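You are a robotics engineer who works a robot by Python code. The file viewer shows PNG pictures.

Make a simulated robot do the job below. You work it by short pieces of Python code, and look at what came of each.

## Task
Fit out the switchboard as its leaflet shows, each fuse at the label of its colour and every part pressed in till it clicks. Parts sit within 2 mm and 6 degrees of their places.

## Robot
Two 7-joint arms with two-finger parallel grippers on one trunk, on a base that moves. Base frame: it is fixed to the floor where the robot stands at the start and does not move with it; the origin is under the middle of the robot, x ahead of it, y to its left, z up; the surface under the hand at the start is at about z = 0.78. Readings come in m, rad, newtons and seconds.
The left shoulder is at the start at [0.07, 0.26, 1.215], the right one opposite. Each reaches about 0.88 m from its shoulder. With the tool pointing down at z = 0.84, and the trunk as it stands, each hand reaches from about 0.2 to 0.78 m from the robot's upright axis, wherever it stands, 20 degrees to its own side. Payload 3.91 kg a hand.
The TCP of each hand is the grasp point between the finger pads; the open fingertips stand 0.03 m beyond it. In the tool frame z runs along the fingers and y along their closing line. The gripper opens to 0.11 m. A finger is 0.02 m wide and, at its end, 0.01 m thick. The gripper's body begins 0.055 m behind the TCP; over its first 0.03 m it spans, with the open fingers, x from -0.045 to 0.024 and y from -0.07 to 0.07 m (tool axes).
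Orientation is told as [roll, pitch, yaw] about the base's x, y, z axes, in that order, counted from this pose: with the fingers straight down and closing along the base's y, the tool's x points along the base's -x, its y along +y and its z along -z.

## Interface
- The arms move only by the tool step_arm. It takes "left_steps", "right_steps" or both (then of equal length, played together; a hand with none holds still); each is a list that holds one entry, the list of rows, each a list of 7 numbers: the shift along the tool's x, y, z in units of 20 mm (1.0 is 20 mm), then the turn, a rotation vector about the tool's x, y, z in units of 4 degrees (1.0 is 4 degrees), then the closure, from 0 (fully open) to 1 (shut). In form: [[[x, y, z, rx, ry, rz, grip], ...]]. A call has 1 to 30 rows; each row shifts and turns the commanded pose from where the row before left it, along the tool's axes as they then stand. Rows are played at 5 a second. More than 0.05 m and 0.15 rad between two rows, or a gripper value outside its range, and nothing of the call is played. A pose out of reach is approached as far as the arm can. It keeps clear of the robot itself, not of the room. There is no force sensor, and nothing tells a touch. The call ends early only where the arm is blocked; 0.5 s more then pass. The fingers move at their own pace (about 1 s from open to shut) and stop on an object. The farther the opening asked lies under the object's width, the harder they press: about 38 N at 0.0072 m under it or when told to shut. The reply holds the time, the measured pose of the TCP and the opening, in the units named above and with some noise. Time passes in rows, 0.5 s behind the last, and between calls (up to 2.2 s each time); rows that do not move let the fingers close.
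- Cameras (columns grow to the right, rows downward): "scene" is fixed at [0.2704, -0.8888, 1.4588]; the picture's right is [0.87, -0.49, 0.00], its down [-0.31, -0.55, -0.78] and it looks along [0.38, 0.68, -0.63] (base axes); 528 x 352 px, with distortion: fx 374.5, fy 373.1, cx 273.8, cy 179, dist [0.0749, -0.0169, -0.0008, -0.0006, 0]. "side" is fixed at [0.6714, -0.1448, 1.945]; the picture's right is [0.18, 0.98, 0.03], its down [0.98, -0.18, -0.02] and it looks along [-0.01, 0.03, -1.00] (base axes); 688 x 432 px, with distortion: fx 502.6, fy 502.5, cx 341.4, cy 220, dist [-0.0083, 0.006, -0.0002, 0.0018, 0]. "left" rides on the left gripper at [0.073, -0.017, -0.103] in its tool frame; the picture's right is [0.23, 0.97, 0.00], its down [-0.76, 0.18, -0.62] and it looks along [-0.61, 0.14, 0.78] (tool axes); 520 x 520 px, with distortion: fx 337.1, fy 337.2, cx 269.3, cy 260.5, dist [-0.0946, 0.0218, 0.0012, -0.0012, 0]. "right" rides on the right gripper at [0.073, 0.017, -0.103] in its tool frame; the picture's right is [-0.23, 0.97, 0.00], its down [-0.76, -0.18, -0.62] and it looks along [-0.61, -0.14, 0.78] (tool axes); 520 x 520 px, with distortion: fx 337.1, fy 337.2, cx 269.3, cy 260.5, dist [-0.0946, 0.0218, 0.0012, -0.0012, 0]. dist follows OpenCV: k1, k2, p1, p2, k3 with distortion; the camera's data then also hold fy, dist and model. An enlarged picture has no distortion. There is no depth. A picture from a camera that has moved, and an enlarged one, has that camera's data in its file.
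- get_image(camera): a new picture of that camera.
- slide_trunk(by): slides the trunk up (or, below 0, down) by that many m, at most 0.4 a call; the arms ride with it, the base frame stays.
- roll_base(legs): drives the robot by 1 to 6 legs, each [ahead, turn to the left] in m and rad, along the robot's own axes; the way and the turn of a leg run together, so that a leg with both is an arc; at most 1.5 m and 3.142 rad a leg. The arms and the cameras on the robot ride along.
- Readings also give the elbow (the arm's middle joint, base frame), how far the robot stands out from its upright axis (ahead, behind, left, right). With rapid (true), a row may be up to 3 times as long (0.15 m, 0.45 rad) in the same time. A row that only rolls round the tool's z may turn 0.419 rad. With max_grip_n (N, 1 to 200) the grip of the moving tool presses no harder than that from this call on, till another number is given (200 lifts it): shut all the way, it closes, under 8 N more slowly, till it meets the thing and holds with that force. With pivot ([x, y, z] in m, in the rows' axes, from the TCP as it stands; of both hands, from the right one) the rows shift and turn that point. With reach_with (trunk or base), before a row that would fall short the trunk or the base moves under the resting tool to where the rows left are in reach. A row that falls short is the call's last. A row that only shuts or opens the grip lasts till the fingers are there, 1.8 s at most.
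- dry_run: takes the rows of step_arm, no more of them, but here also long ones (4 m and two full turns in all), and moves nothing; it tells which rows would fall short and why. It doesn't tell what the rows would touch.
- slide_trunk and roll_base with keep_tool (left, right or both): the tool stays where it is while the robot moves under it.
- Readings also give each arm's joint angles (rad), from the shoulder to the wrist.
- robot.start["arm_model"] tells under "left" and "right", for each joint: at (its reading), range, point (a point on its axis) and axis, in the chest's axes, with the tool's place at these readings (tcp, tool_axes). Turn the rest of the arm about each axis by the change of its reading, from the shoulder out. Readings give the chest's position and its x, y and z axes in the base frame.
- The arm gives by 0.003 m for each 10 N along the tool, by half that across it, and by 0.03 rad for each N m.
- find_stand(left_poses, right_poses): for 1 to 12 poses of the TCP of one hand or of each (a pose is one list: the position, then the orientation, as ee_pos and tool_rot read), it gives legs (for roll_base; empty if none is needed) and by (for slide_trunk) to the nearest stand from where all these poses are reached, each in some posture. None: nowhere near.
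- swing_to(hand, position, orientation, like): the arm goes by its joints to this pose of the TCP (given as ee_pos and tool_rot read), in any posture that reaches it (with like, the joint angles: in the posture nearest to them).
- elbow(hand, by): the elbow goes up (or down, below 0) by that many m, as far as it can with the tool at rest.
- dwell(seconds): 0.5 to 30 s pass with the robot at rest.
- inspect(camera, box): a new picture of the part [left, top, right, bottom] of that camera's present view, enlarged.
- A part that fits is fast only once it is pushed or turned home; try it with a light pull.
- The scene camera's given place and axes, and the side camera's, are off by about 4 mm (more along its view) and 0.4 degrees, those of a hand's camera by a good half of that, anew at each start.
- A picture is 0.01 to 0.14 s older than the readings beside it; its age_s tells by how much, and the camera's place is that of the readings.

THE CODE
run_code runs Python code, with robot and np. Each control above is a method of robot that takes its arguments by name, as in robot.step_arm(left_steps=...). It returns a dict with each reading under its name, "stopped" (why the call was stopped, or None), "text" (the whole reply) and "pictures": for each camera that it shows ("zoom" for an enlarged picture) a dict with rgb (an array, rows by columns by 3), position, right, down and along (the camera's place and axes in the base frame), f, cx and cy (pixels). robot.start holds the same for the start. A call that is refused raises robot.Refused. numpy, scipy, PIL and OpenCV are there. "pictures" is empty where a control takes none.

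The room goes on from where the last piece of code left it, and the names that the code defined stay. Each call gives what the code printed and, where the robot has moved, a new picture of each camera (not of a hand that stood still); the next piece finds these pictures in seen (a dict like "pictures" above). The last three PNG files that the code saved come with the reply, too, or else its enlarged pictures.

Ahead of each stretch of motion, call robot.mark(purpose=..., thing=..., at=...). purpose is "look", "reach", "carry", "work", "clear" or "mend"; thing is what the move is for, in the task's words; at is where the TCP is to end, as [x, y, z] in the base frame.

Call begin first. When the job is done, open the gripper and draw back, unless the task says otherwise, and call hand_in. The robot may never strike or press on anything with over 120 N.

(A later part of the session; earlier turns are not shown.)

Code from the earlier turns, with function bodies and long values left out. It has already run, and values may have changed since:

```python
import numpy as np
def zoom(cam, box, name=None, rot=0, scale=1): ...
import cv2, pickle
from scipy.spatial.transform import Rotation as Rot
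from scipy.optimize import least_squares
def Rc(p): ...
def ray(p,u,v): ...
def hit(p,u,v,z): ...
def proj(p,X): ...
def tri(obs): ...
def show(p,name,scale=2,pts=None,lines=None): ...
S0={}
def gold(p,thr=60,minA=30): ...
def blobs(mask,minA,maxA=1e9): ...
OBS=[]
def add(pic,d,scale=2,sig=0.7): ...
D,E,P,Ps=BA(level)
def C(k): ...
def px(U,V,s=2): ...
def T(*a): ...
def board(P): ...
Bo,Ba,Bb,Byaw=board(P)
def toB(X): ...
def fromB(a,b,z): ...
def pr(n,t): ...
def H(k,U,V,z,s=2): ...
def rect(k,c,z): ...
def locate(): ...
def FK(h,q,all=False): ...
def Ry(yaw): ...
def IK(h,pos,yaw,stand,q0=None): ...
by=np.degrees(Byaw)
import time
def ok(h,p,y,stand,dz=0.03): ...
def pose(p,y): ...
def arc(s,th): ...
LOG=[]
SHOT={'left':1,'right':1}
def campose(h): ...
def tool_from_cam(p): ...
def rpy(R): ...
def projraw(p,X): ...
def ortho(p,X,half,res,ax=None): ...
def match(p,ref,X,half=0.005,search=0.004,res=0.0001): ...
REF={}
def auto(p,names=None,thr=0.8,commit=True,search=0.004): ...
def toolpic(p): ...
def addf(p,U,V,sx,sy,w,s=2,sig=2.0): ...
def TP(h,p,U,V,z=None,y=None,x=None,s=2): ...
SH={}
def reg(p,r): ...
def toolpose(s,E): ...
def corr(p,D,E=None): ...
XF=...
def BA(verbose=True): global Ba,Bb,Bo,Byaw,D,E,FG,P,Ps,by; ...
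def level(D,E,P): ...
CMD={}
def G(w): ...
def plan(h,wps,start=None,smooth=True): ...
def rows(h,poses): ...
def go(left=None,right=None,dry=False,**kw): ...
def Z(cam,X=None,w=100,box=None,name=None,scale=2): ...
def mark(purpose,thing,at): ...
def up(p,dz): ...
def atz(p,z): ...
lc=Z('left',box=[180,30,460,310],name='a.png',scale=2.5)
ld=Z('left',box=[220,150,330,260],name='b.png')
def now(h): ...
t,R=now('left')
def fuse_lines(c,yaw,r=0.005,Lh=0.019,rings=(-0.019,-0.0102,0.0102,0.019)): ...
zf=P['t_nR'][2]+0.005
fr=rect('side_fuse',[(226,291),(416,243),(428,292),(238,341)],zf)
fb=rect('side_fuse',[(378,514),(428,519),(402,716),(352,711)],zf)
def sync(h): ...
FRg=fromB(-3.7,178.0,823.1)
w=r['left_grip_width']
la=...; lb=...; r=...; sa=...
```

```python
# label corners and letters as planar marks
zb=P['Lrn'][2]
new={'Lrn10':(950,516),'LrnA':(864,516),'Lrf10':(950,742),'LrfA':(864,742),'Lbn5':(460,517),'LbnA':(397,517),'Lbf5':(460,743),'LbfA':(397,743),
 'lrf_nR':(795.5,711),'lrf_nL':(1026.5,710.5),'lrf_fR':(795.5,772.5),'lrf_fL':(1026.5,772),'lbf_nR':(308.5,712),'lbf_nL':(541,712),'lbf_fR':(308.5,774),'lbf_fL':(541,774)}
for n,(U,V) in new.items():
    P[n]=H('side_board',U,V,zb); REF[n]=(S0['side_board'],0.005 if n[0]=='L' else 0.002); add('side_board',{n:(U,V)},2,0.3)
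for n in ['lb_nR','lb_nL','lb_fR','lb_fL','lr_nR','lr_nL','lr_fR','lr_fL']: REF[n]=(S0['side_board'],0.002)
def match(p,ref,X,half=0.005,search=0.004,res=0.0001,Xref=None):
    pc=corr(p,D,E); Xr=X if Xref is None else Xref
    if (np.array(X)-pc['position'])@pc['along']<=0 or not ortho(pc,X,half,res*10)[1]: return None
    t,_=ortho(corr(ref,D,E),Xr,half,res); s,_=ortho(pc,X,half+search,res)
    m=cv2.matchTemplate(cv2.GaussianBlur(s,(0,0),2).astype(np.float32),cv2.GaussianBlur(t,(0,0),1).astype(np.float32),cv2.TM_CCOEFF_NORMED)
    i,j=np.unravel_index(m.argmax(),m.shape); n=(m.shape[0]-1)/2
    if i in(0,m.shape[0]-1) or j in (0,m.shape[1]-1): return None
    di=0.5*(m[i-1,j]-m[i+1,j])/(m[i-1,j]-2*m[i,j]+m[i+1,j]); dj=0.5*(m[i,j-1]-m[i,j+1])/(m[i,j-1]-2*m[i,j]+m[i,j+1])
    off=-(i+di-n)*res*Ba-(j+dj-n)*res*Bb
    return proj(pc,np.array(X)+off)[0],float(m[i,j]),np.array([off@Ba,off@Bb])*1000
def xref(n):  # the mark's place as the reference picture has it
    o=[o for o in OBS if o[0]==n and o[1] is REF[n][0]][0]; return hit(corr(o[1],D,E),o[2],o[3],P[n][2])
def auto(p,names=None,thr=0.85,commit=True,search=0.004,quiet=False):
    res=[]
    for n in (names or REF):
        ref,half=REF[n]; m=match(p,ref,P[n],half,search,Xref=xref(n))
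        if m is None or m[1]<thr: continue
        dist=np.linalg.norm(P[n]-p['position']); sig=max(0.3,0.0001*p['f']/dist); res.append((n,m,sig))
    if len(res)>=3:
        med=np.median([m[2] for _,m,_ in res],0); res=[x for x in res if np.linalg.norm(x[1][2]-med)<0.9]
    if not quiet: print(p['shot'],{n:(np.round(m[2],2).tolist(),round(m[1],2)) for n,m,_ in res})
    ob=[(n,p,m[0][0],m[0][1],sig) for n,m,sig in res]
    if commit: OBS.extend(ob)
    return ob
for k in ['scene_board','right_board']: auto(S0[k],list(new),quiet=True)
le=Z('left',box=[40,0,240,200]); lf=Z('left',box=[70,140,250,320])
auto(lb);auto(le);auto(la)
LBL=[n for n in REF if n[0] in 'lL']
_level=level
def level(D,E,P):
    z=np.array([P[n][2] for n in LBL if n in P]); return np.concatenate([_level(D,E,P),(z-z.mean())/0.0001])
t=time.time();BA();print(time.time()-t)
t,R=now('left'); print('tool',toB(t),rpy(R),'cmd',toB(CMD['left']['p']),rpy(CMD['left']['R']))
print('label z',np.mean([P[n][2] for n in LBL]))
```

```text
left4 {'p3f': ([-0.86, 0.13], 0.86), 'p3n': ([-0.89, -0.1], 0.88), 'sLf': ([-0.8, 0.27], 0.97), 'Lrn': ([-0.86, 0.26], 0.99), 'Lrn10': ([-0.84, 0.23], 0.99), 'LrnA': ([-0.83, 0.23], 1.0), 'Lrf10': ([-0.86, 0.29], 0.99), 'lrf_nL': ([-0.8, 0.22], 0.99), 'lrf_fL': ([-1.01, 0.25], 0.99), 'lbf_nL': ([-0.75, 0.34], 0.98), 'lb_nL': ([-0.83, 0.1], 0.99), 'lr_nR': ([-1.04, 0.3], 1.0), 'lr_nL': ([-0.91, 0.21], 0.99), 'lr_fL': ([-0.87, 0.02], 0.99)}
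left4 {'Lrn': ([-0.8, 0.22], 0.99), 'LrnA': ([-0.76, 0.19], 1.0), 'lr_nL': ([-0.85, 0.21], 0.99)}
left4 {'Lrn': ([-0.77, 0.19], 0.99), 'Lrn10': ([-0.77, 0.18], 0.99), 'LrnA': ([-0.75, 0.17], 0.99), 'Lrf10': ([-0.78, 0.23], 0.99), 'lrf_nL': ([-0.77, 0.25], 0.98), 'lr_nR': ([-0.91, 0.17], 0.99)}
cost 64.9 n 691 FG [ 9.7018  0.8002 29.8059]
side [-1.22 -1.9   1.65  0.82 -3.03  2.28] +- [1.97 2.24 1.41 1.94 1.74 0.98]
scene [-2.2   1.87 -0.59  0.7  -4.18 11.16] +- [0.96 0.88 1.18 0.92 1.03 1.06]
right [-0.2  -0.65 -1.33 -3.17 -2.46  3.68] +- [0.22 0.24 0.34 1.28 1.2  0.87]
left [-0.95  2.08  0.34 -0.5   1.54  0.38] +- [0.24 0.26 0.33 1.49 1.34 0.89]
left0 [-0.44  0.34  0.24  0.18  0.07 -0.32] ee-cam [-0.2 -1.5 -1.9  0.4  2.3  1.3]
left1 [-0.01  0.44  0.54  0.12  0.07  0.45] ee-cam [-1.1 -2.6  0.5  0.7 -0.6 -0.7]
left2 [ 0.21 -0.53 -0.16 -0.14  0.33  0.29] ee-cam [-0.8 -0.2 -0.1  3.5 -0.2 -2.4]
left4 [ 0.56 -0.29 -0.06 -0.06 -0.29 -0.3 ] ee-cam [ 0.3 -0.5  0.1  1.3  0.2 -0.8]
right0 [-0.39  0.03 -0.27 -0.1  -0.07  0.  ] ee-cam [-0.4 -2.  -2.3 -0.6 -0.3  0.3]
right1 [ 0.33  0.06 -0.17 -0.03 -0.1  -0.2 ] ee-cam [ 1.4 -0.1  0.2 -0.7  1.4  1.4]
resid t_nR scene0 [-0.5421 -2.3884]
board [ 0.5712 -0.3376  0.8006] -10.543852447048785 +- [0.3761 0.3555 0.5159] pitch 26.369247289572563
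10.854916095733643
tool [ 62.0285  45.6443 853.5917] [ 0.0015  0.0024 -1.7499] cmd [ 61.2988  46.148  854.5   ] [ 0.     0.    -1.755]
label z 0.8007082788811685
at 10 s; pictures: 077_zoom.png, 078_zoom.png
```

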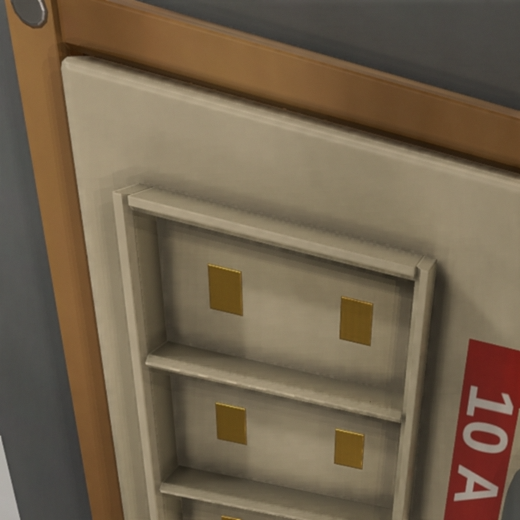

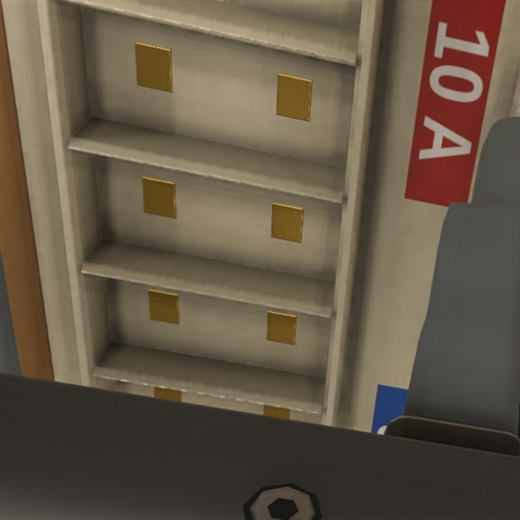

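```python
def chroma(im):
    a=im.astype(np.float32)+4; return ((a[...,0]+a[...,1])/2-a[...,2])/a.sum(2)*300
def match(p,ref,X,half=0.005,search=0.004,res=0.0001,Xref=None,feat=None):
    pc=corr(p,D,E); Xr=X if Xref is None else Xref
    if (np.array(X)-pc['position'])@pc['along']<=0 or not ortho(pc,X,half,res*10)[1]: return None
    t,_=ortho(corr(ref,D,E),Xr,half,res); s,_=ortho(pc,X,half+search,res)
    if half==0.0055: t,s=chroma(t),chroma(s)
    m=cv2.matchTemplate(cv2.GaussianBlur(s.astype(np.float32),(0,0),2),cv2.GaussianBlur(t.astype(np.float32),(0,0),1),cv2.TM_CCOEFF_NORMED)
    i,j=np.unravel_index(m.argmax(),m.shape); n=(m.shape[0]-1)/2
    if i in(0,m.shape[0]-1) or j in (0,m.shape[1]-1): return None
    di=0.5*(m[i-1,j]-m[i+1,j])/(m[i-1,j]-2*m[i,j]+m[i+1,j]); dj=0.5*(m[i,j-1]-m[i,j+1])/(m[i,j-1]-2*m[i,j]+m[i,j+1])
    off=-(i+di-n)*res*Ba-(j+dj-n)*res*Bb
    return proj(pc,np.array(X)+off)[0],float(m[i,j]),np.array([off@Ba,off@Bb])*1000
PADS=['p%d%s'%(i,s) for i in range(6) for s in 'nf']
auto(le,PADS,thr=0.93);auto(lf,PADS,thr=0.93)
def ringfit(items,x0,prior=None):
    # items: (corrected pic, U,V,scale, s along the axis, radius); pose in the pic's frame
    def geo(x):
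        ax=np.array([1,x[3],x[4]]);ax/=np.linalg.norm(ax); n=np.cross([0,0,1],ax);n/=np.linalg.norm(n); return ax,n,np.cross(ax,n)
    def f(x):
        ax,n,m=geo(x); r=[]
        for p,U,V,sc,s,rad in items:
            d=ray(p,*px(U,V,sc)); c=x[:3]+ax*s; o=p['position']
            if rad==0: r+=list(np.cross(c-o,d)*1000/0.2); continue
            th=np.linspace(0,2*np.pi,720); Q=c+rad*(np.cos(th)[:,None]*n+np.sin(th)[:,None]*m)
            r.append(np.linalg.norm(np.cross(Q-o,d),axis=1).min()*1000/0.1)
        return np.concatenate([r,(x-x0)/np.array([.002,.0003,.002,.003,.02])])
    s=least_squares(f,x0,x_scale=1e-3,diff_step=None); return s.x,s.fun
def intool(p,h):
    t,R=now(h); q=corr(p,D,E); q=dict(q); q['position']=R.T@(q['position']-t); q['right'],q['down'],q['along']=(R.T@Rc(q)).T; return q
BA(False)
ta=intool(la,'left'); ts=intool(sa,'left')
items=[(ta,U,V,2,0.0101,0.005) for U,V in [(481,422),(530,456),(590,472),(645,471)]]+[(ta,U,V,2,-0.0101,0.005) for U,V in [(470,777),(520,781),(562,770)]]+[(ta,490,901,2,-0.0186,0.0049),(ta,580,235,2,0.0187,0.0049),(ts,719,499,2.5,-0.019,0)]
xf,res=ringfit(items,np.array([0,0,0.0285,0,0])); print(xf*1000,np.round(res,1))
def box(c,s):
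    c=np.array(c,float);s=np.array(s,float)/2; K=lambda i,j,k:c+s*[i,j,k]
    return [np.array([K(-1,-1,k),K(1,-1,k),K(1,1,k),K(-1,1,k),K(-1,-1,k)]) for k in(-1,1)]+[np.array([K(i,j,-1),K(i,j,1)]) for i in(-1,1) for j in(-1,1)]
def Bl(ls): return [np.array([fromB(*q) for q in l]) for l in ls]
def holder(b0,a0=61.1):
    ls=box([a0,b0,803.2],[21.6,55.8,5])
    for s in(-1,1):
        ls+=box([a0,b0+s*21,811.4],[7.7,1.6,11.6])
        for u in(-1,1): ls+=box([a0+u*6.6,b0+s*14.1,811.4],[1.8,7.5,11.6])
    return Bl(ls)
t,R=now('left'); print('tool',toB(t),rpy(R),'fuse',toB(t+R@xf[:3]))
fl=fuse_lines(xf[:3],np.degrees(xf[3]))
show(la,'a.png',2,lines=[proj(C(la),l) for l in holder(46.25)]+[proj(ta,l) for l in fl])
show(S0['right_clip'],'b.png',2,lines=[proj(C('right_clip'),l) for l in holder(46.25)])
show(S0['side_board'],'c.png',2,lines=[proj(C('side_board'),l) for l in holder(46.25)+holder(-46.25)])
```

```text
left4 {'p0n': ([0.07, -0.05], 0.99), 'p0f': ([0.06, 0.01], 0.99), 'p1n': ([0.08, -0.02], 0.99), 'p1f': ([0.08, 0.06], 0.99)}
left4 {'p1n': ([0.08, -0.04], 0.99), 'p1f': ([0.07, 0.03], 0.99), 'p2n': ([0.06, 0.05], 0.99), 'p2f': ([0.08, 0.01], 0.99), 'p3n': ([0.03, 0.15], 0.99), 'p3f': ([0.07, 0.11], 1.0)}
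[  1.3019  -0.1302  29.1785  -0.9966 -24.0965] [ 1.7  0.1  0.5  1.8  0.5  2.2  0.2  1.   0.3 -0.5  0.2  0.4  0.7 -0.4  0.3 -0.3 -1.2]
tool [ 62.0052  45.692  853.6599] [ 0.0015  0.0024 -1.7499] fuse [ 61.9114  47.0631 824.4844]
at 10 s; pictures: a.png, b.png, c.png
```

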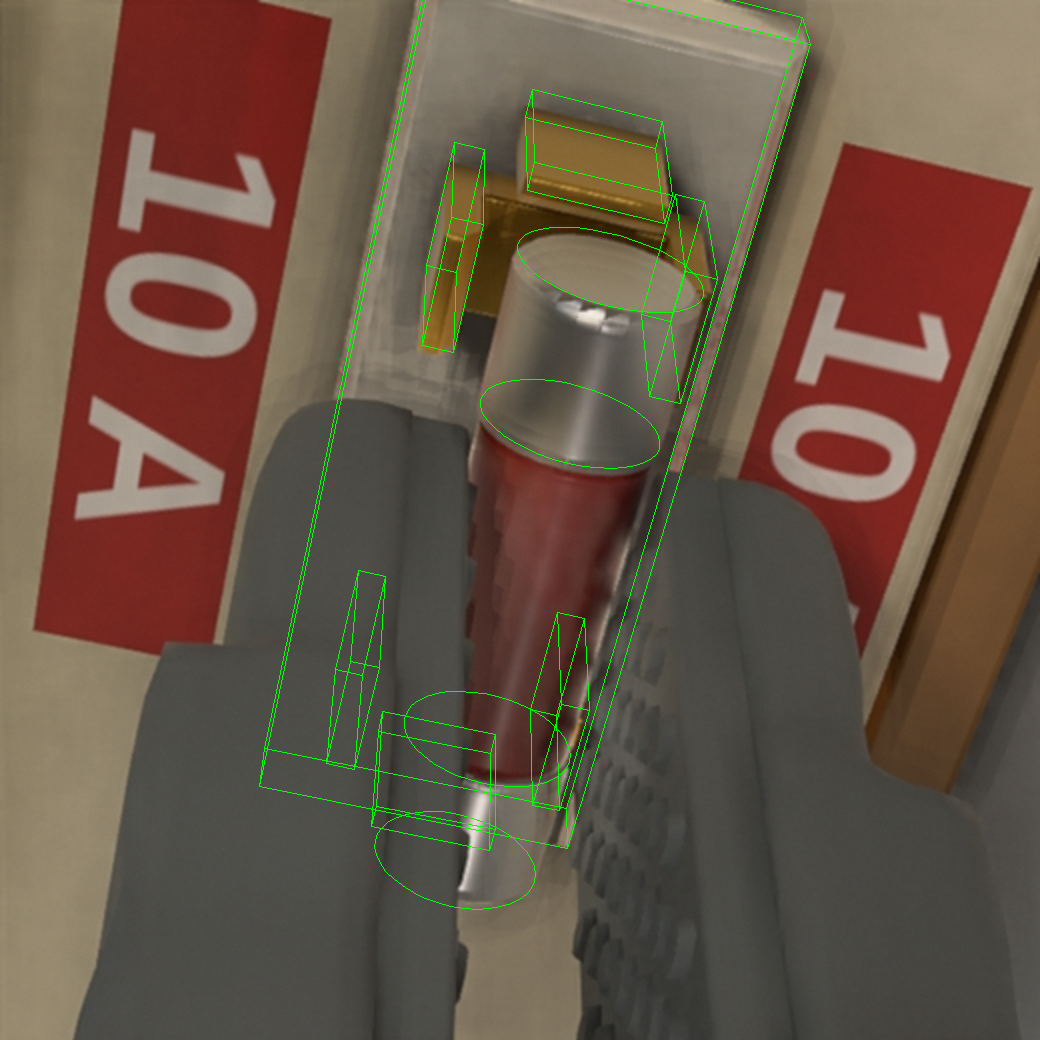

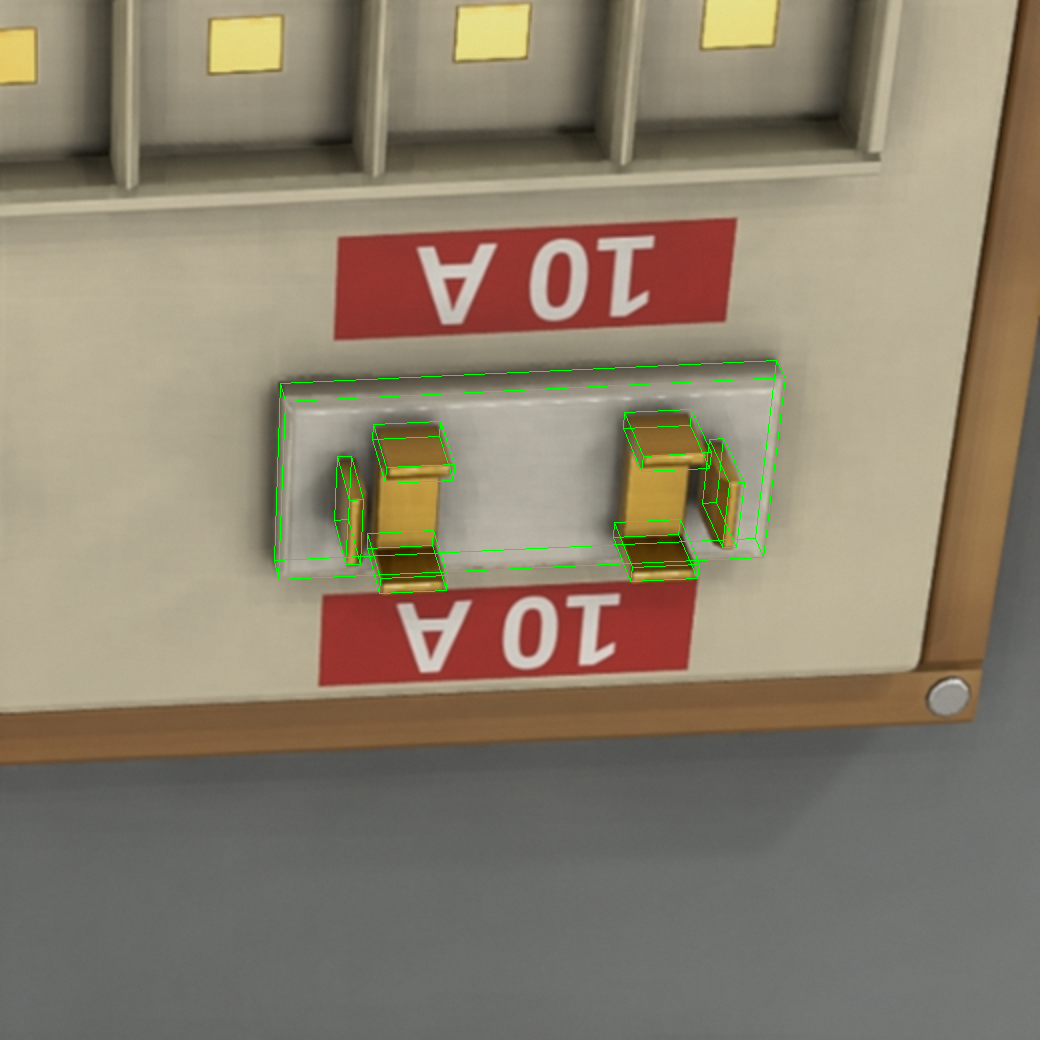

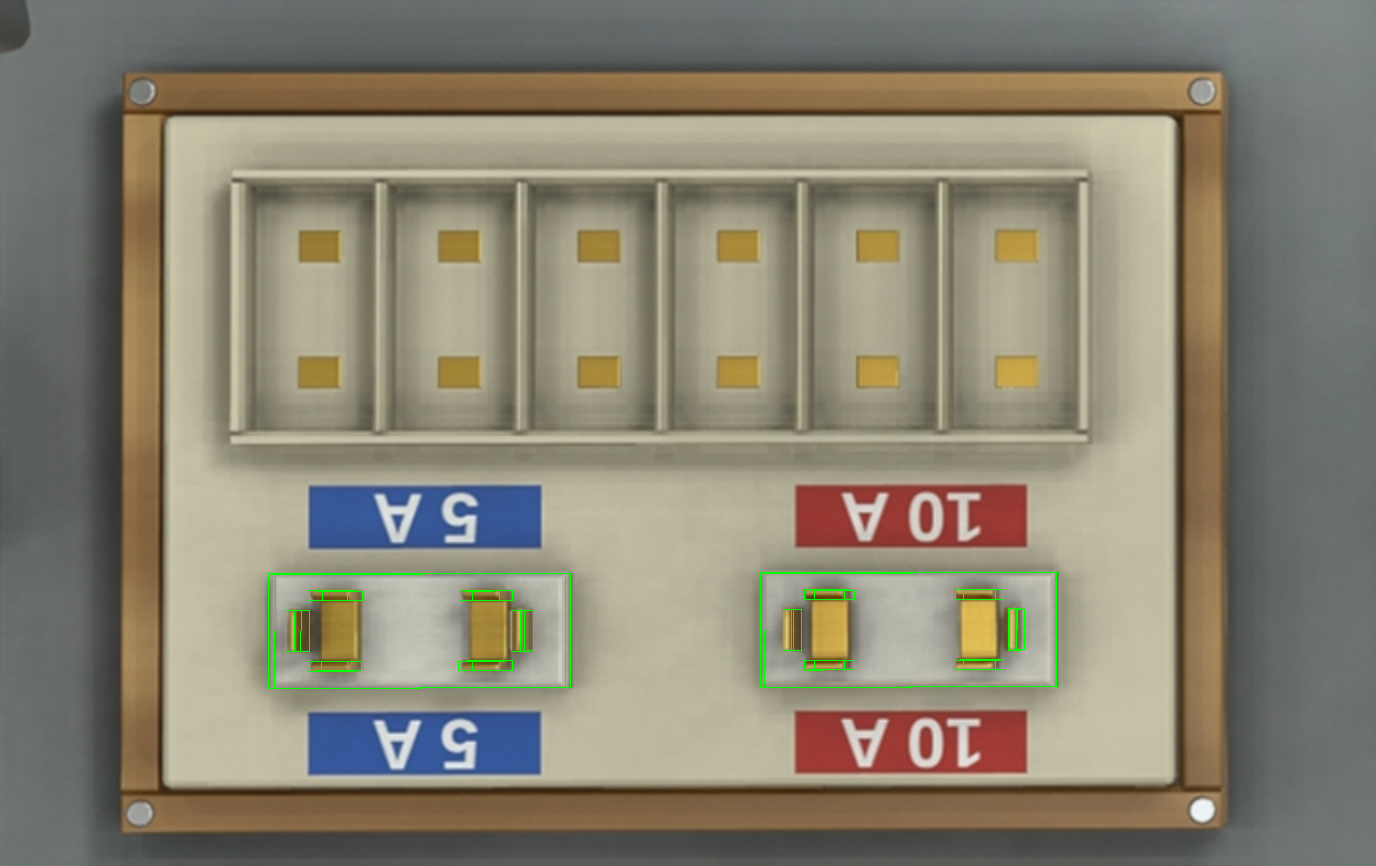

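```python
sync('left')
tgt=fromB(61.2,44.95,847.6)
mark('carry','red fuse',tgt)
r=go(left=[dict(p=atz(tgt,0.8515),v=0.003),dict(p=tgt,v=0.002,hold=1)])
def pnp(obs,h,verbose=True):
    s=h+str(SHOT[h])
    def f(e):
        r=[((proj(corr(p,D,{s:e}),P[n])[0]-[u,v])/sg) for n,p,u,v,sg in obs]
        return np.concatenate(r+[(e-SH[s]['mean'])/np.repeat([.0008,.001],3)])
    sol=least_squares(f,SH[s]['mean'],x_scale=1e-3,loss='soft_l1',f_scale=1.5); E[s]=sol.x
    t,R=now(h)
    if verbose: print('pnp',s,len(obs),'marks, rms',round(float(np.sqrt(np.mean(sol.fun[:-6]**2))),2) if obs else None,'tool',np.round(toB(t),2),'tool-cmd',np.round(toB(t)-toB(CMD[h]['p']),2),'rot-cmd',np.round(Rot.from_matrix(R@CMD[h]['R'].T).as_rotvec()*1000,1),'vs readings',np.round((sol.x-SH[s]['mean'])*1000,1))
    return t,R
def fix(h,names=None,boxes=([40,0,280,240],[240,0,480,240],[40,100,280,340],[240,100,480,340]),commit=False):
    obs=[]; ps=[Z(h,box=b) for b in boxes]
    for p in ps: obs+=auto(p,names or (LBL+PADS),thr=0.94,commit=commit,quiet=True)
    return pnp(obs,h)
t,R=fix('left')
la=Z('left',fromB(61,46,815),w=130); show(la,'a.png',2,lines=[proj(C(la),l) for l in holder(46.25)])
sa=Z('scene',fromB(61,46,820),w=88,name='c.png',scale=2.5)
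```

```text
sync left [ 0.73 -0.48 -0.84] rot err [ 2.1 -1.9  5.1]
left 6 rows t=11.5 cmd [ 61.2  44.9 847.6] ee-cmd [-0.1  0.1  1.3] rot [ 2.4 -3.5  2. ] w 0.0089 q [1.602, 0.0, -2.002, 1.721, -1.141, -0.033, 2.108] chest z 1.2152
pnp left5 36 marks, rms 0.24 tool [ 60.98  45.57 849.42] tool-cmd [-0.22  0.62  1.82] rot-cmd [ 0.  -2.1  2.6] vs readings [-0.6  0.1  0.2 -0.6  0.2 -0.1]
at 12 s; pictures: scene, left, side, a.png, c.png
```

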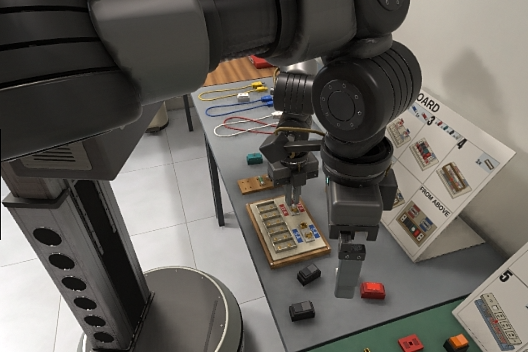

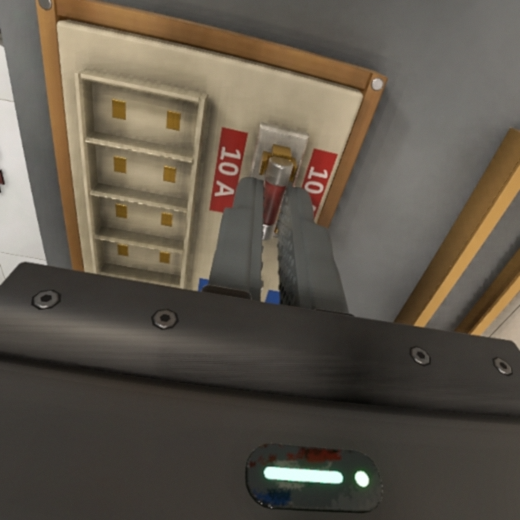

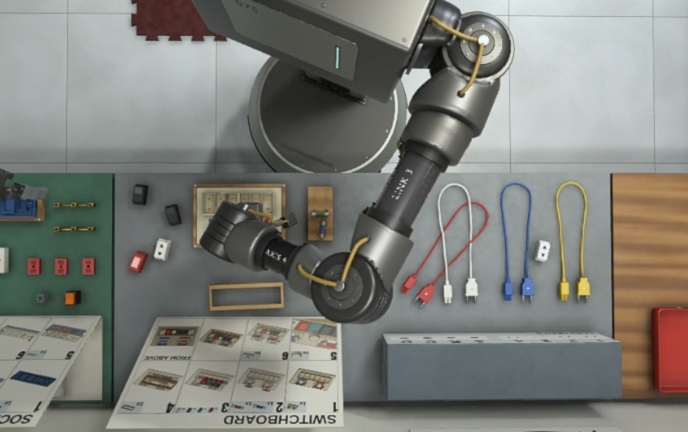

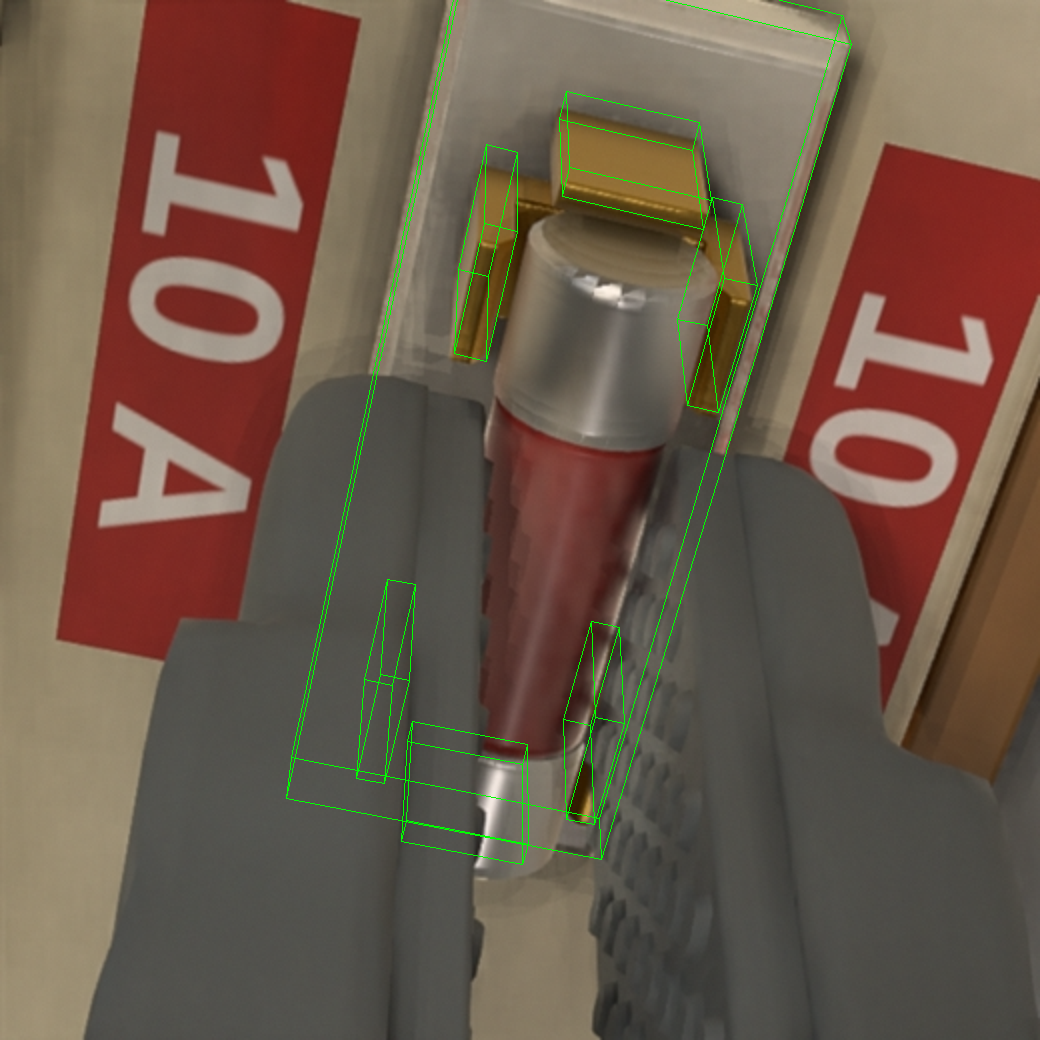

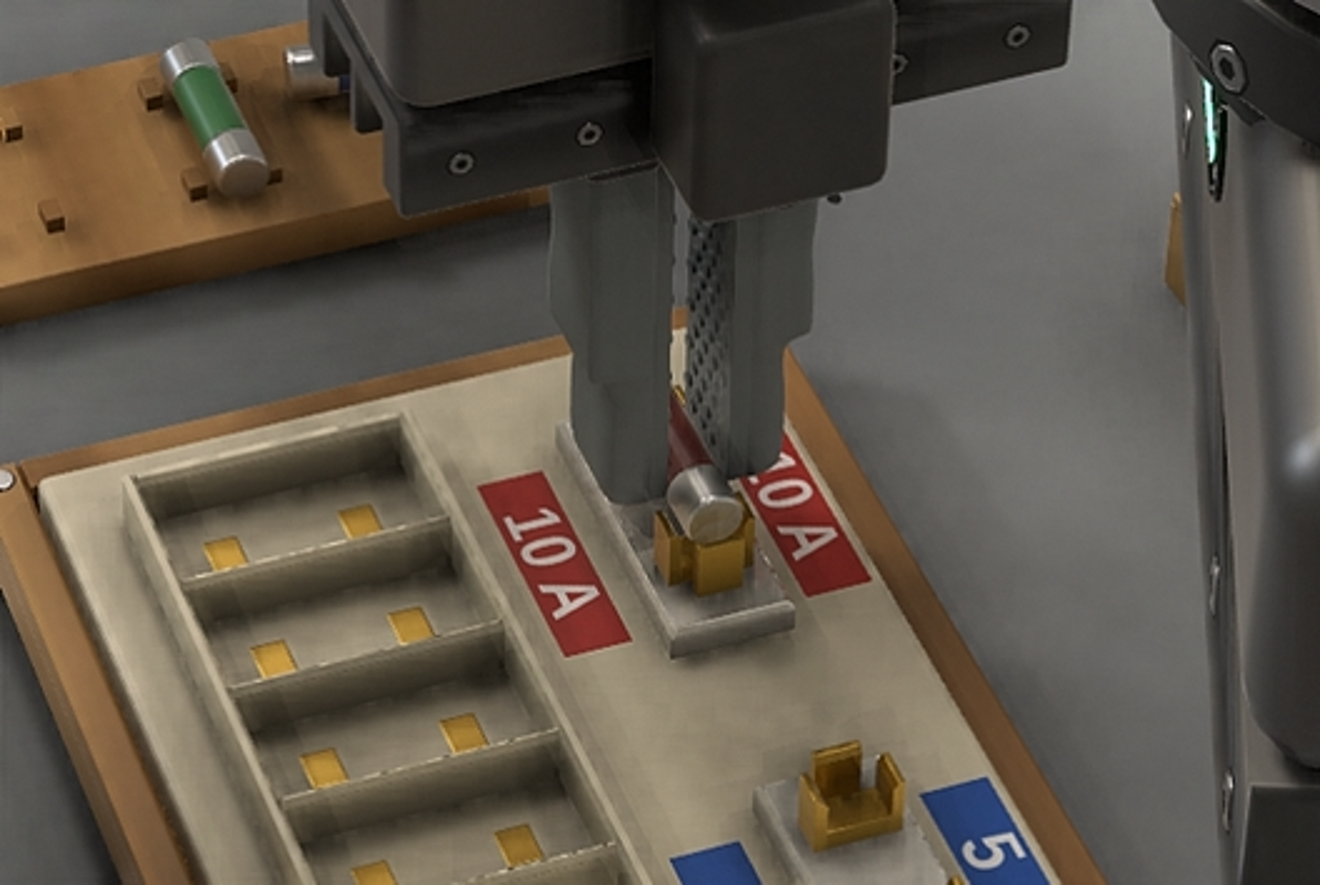

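```python
auto(sa,LBL+PADS,commit=False,thr=0.9)
lz=Z('left',box=[235,125,322,212],name='a.png',scale=2.5)
lz2=Z('left',box=[225,180,312,267],name='b.png',scale=2)
sz=Z('scene',fromB(61,46,815),w=50,name='c.png',scale=2)
for h in ['left']:
    print([ (np.round(toB(r[h+'_ee_pos']),1)) for r in LOG])
    for r in LOG:
        p,R=FK(h,r[h+'_joint angles']); A=np.array(r['chest axes']).T
        print(np.round(toB(np.array(r['chest position'])+A@p),1), np.round(p*1000,1))
```

```text
scene0 {'Lrn': ([0.35, 0.12], 0.99), 'Lrf': ([0.33, 0.07], 0.96), 'Lrn10': ([0.33, 0.12], 0.99), 'LrnA': ([0.38, 0.11], 0.99), 'LrfA': ([0.42, 0.07], 0.98), 'Lbf5': ([0.51, 0.09], 0.99), 'lrf_nR': ([0.41, 0.05], 0.98), 'lrf_fR': ([0.49, 0.06], 0.96), 'lbf_nL': ([0.45, 0.1], 0.98), 'lbf_fL': ([0.44, 0.14], 0.97), 'lb_nL': ([0.51, 0.19], 0.99), 'lb_fL': ([0.52, 0.24], 0.99), 'lr_nR': ([0.39, 0.12], 0.99), 'lr_nL': ([0.28, 0.15], 0.99), 'lr_fR': ([0.48, 0.1], 0.99), 'lr_fL': ([0.38, 0.18], 0.99), 'p0n': ([0.39, 0.69], 0.97), 'p0f': ([0.35, 0.63], 0.97), 'p1n': ([0.44, 0.49], 0.98), 'p1f': ([0.43, 0.46], 0.99), 'p2n': ([0.5, 0.32], 0.99), 'p2f': ([0.49, 0.3], 0.99), 'p3f': ([0.54, 0.24], 0.99)}
[array([ 138.9,   27.6, 1052.7]), array([ -4.8, 176.9, 848.6]), array([ -1.2, 176.1, 824.5]), array([ 61.6,  45.6, 853.7]), array([ 61.1,  45. , 848.9])]
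[ 140.    28.6 1053.9] [ 523.8   34.4 -162.1]
[ -4.8 175.9 847.7] [ 333.9  115.1 -368.6]
[ -1.8 177.  824.7] [ 336.3  117.4 -391.7]
[ 61.3  45.2 853.1] [ 445.2   20.5 -362.1]
[ 61.   44.7 848.9] [ 445.3   20.1 -366.4]
at 12 s; pictures: a.png, b.png, c.png
```

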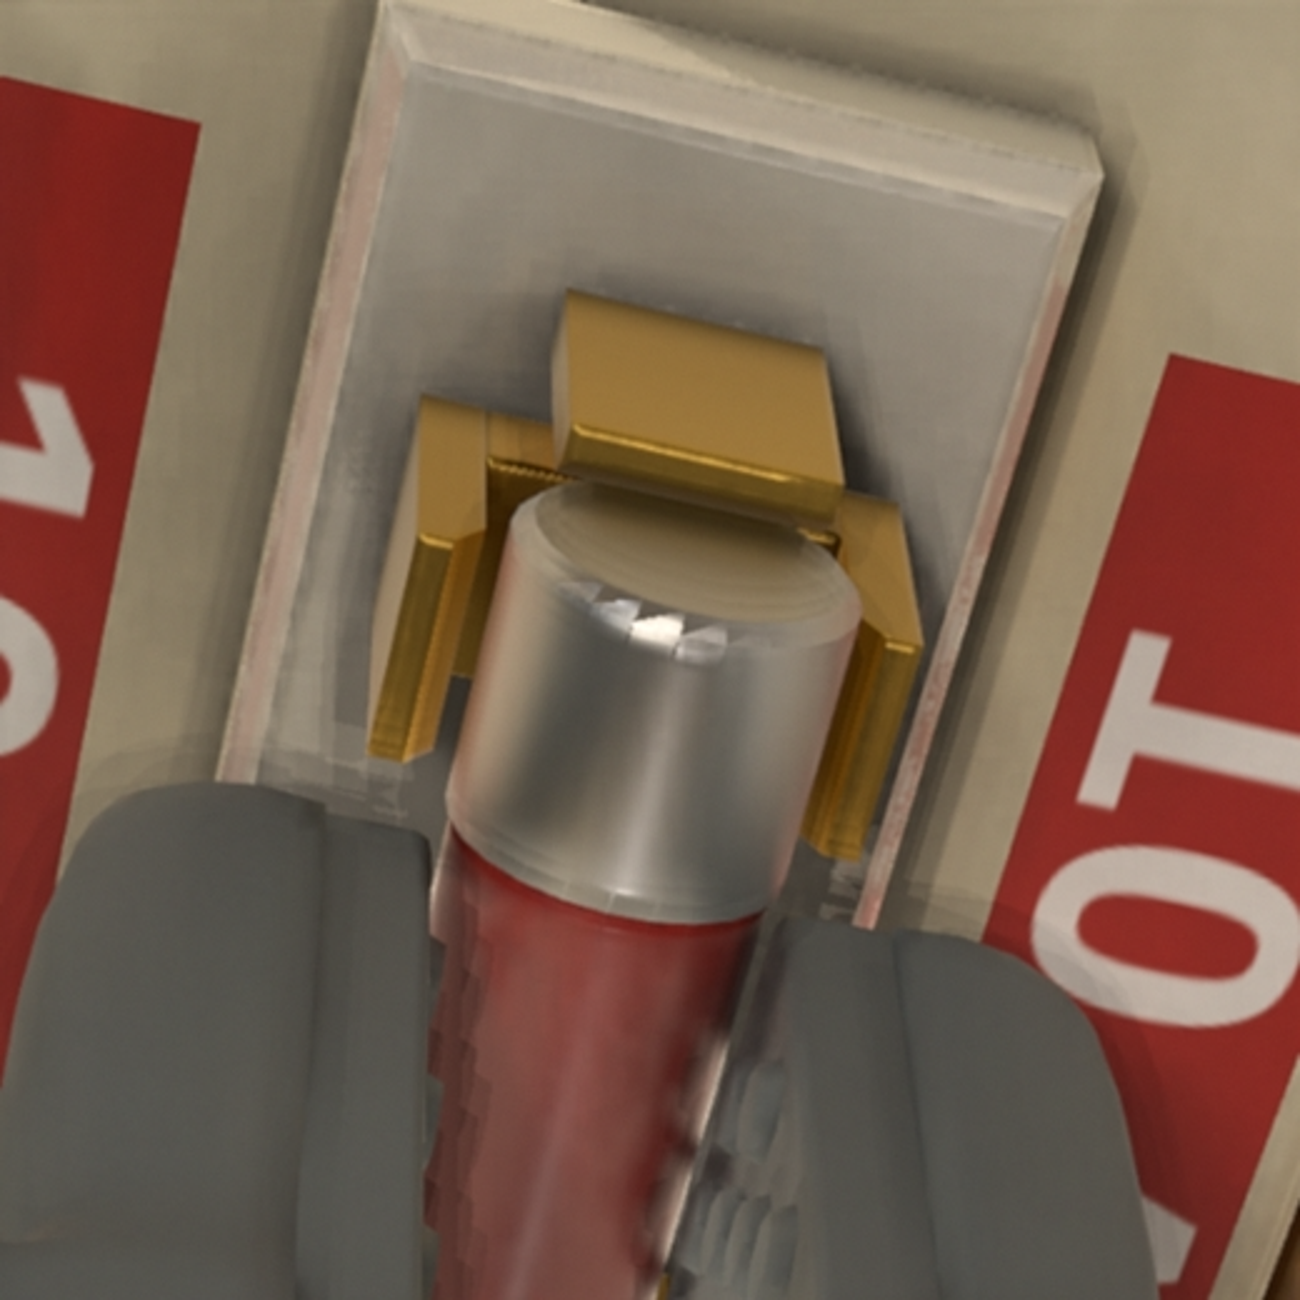

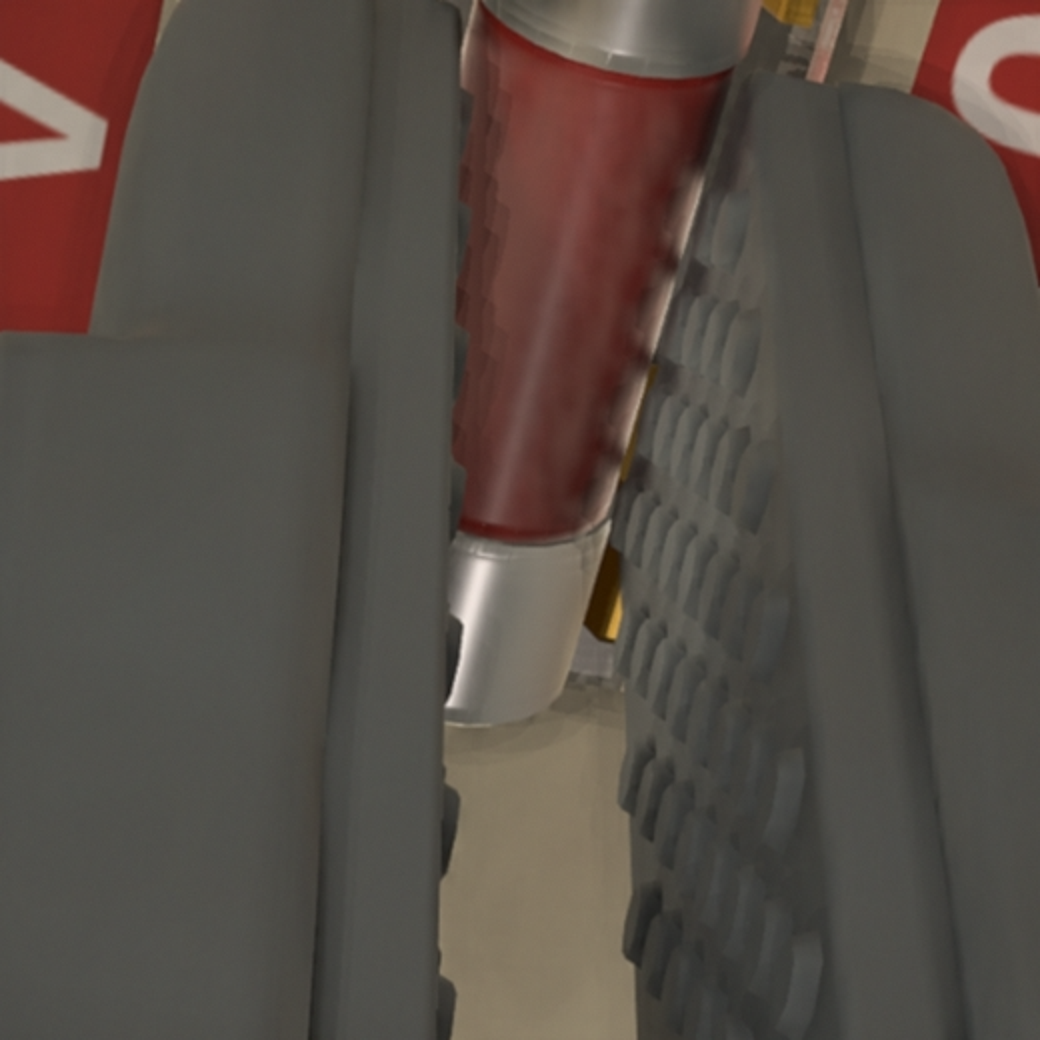

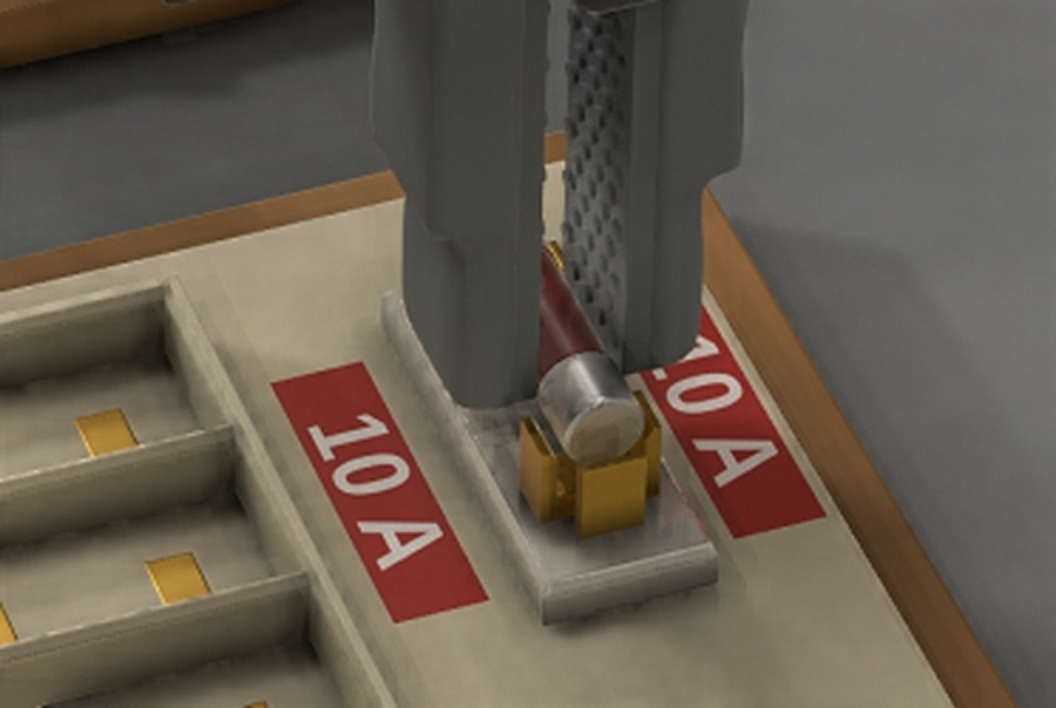

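```python
def HB(p,U,V,s=2,a=None,b=None,z=None):
    q=C(p); d=ray(q,*px(U,V,s)); o=toB(q['position']); dd=np.array([d@Ba,d@Bb,d[2]])
    k,val=(0,a) if a is not None else ((1,b) if b is not None else (2,z)); return np.round(o+dd*(val-o[k])/dd[k],2)
for U,V in [(487,412),(492,460),(420,538),(484,535),(900,505),(920,645)]: print(HB(lz,U,V,2.5,b=63.85))
print('jaw inner ends',HB(lz,370,753,2.5,z=817.2),HB(lz,860,858,2.5,z=817.2),'outer',HB(lz,420,540,2.5,z=817.2),HB(lz,920,648,2.5,z=817.2),'stop',HB(lz,560,470,2.5,z=817.2),HB(lz,578,428,2.5,z=817.2))
def fk(h,r=None):
    r=r or LOG[-1]; p,R=FK(h,r[h+'_joint angles']); A=np.array(r['chest axes']).T
    return np.round(toB(np.array(r['chest position'])+A@p),1)
c=toB(CMD['left']['p']); print(c)
tgt=fromB(c[0]+0.1,c[1]+0.55,837.5)
mark('work','red fuse',fromB(61.1,46.2,843.5))
r=go(left=[dict(p=atz(tgt,0.8465),n=1),dict(p=tgt,v=0.002,hold=1)])
print(fk('left'))
t,R=fix('left')
lz=Z('left',box=[235,125,322,212],name='a.png',scale=2)
sz=Z('scene',fromB(61,46,815),w=50,name='c.png',scale=2)
```

```text
[ 55.35  63.85 808.42]
[ 55.51  63.85 812.18]
[ 53.42  63.85 819.3 ]
[ 55.27  63.85 818.02]
[ 68.29  63.85 808.21]
[ 68.17  63.85 818.82]
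jaw inner ends [ 53.57  56.29 817.2 ] [ 68.59  56.38 817.2 ] outer [ 53.59  62.97 817.2 ] [ 68.49  63.13 817.2 ] stop [ 57.02  65.88 817.2 ] [ 57.23  67.18 817.2 ]
[ 61.2   44.95 847.6 ]
left 9 rows t=13.4 cmd [ 61.3  45.5 837.5] ee-cmd [ 0.6 -1.1  7.2] rot [-1.1 -5.9  3. ] w 0.0089 q [1.592, -0.003, -2.005, 1.71, -1.14, -0.042, 2.1] chest z 1.2147
[ 61.6  44.6 844.5]
pnp left6 36 marks, rms 0.2 tool [ 60.86  45.38 845.07] tool-cmd [-0.44 -0.12  7.57] rot-cmd [-1.9 -5.3  2.8] vs readings [-0.7  0.1  0.  -0.5 -0.2 -0.7]
at 13 s; pictures: scene, left, side, a.png, c.png
```

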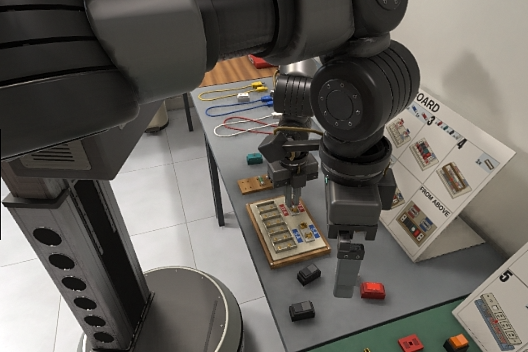

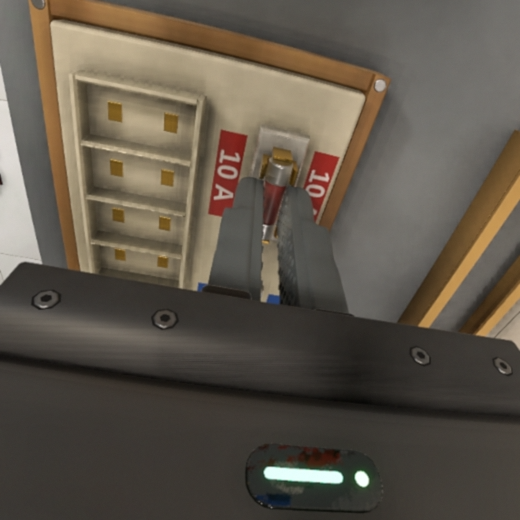

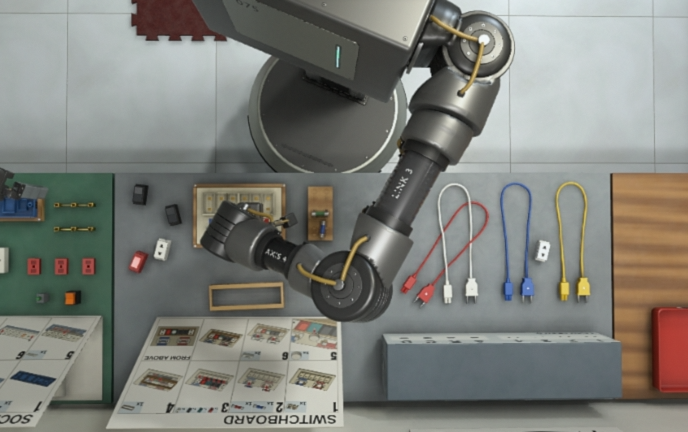

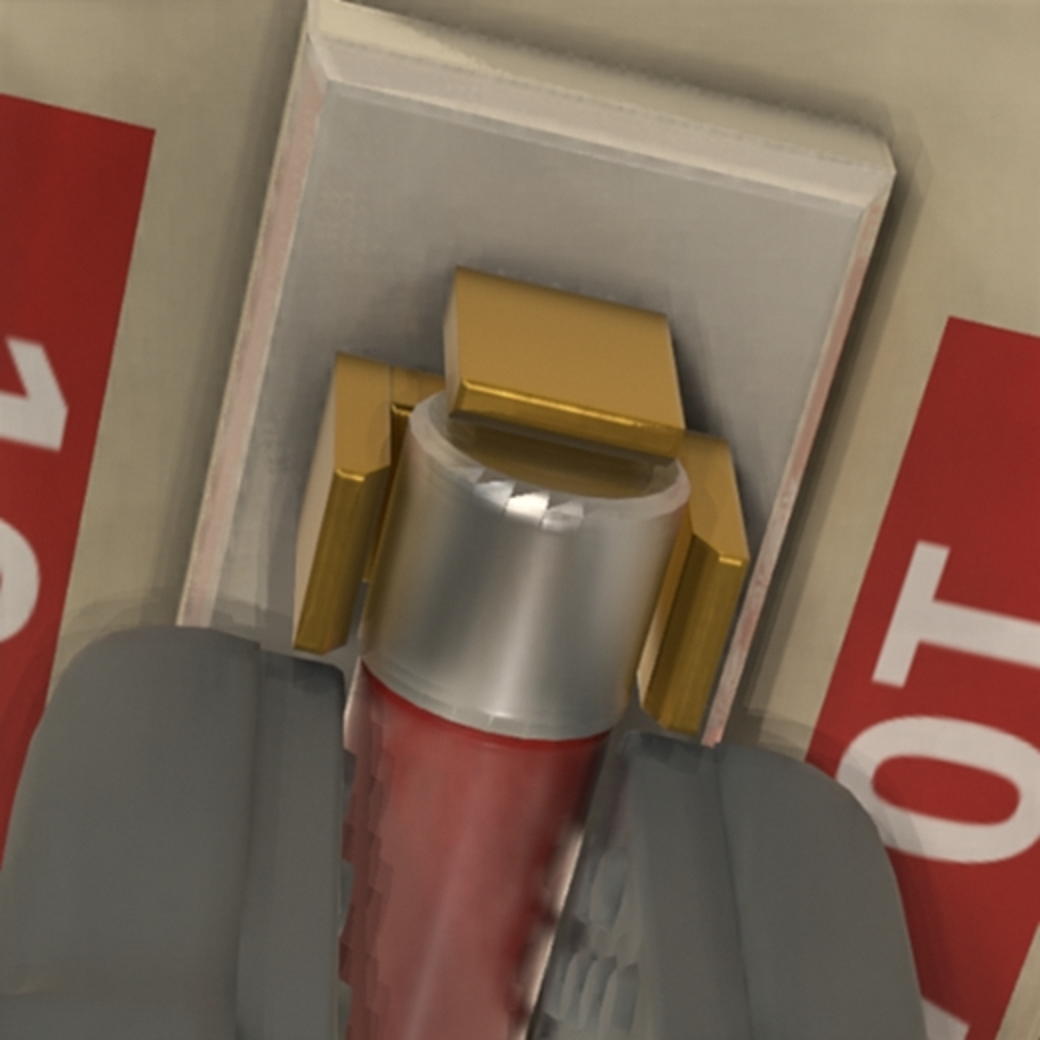

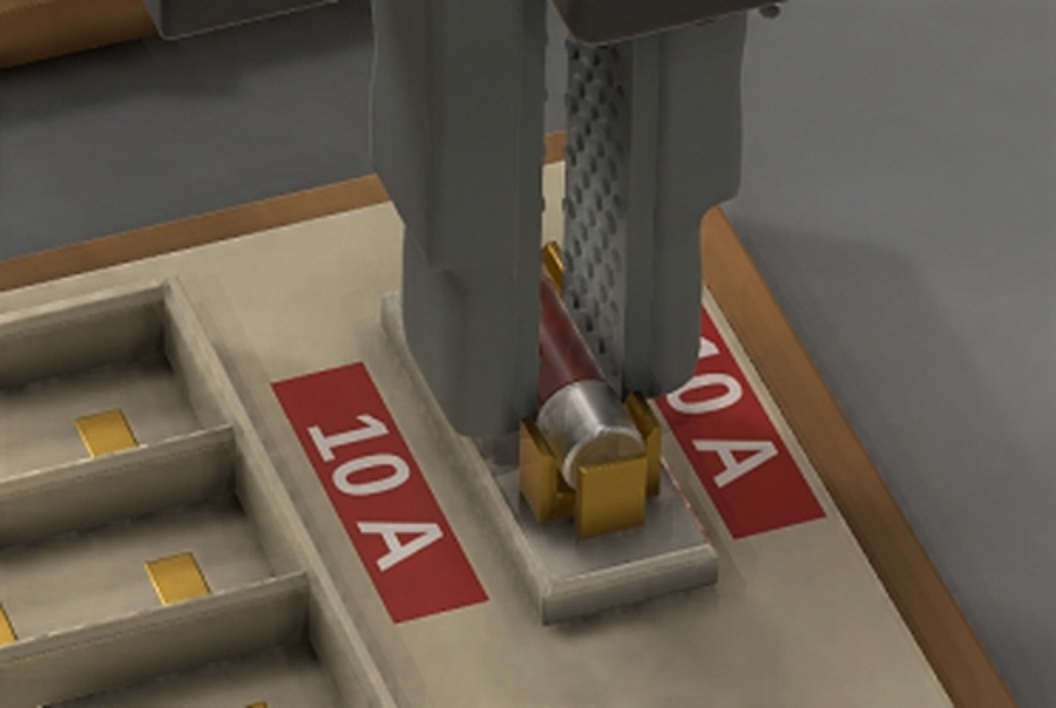

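```python
mark('work','red fuse',fromB(61.1,45.5,844.5))
r=go(left=[dict(p=up(CMD['left']['p'],-0.0035),v=0.002,hold=1)])
print(fk('left'))
t,R=fix('left')
lz2=Z('left',box=[235,125,322,212],name='a.png',scale=2)
sz2=Z('scene',fromB(61,46,815),w=50,name='c.png',scale=2)
```

```text
left 3 rows t=14.1 cmd [ 61.3  45.5 834. ] ee-cmd [ 0.4 -1.1  8.3] rot [-0.1 -6.1  3. ] w 0.009 q [1.587, -0.005, -2.007, 1.703, -1.14, -0.042, 2.096] chest z 1.2147
[ 61.7  44.8 842.2]
pnp left7 36 marks, rms 0.22 tool [ 60.84  45.35 843.02] tool-cmd [-0.46 -0.15  9.02] rot-cmd [-0.8 -5.8  2.9] vs readings [-0.9 -0.   0.4 -0.4  0.3 -1.3]
at 14 s; pictures: scene, side, a.png, c.png
```

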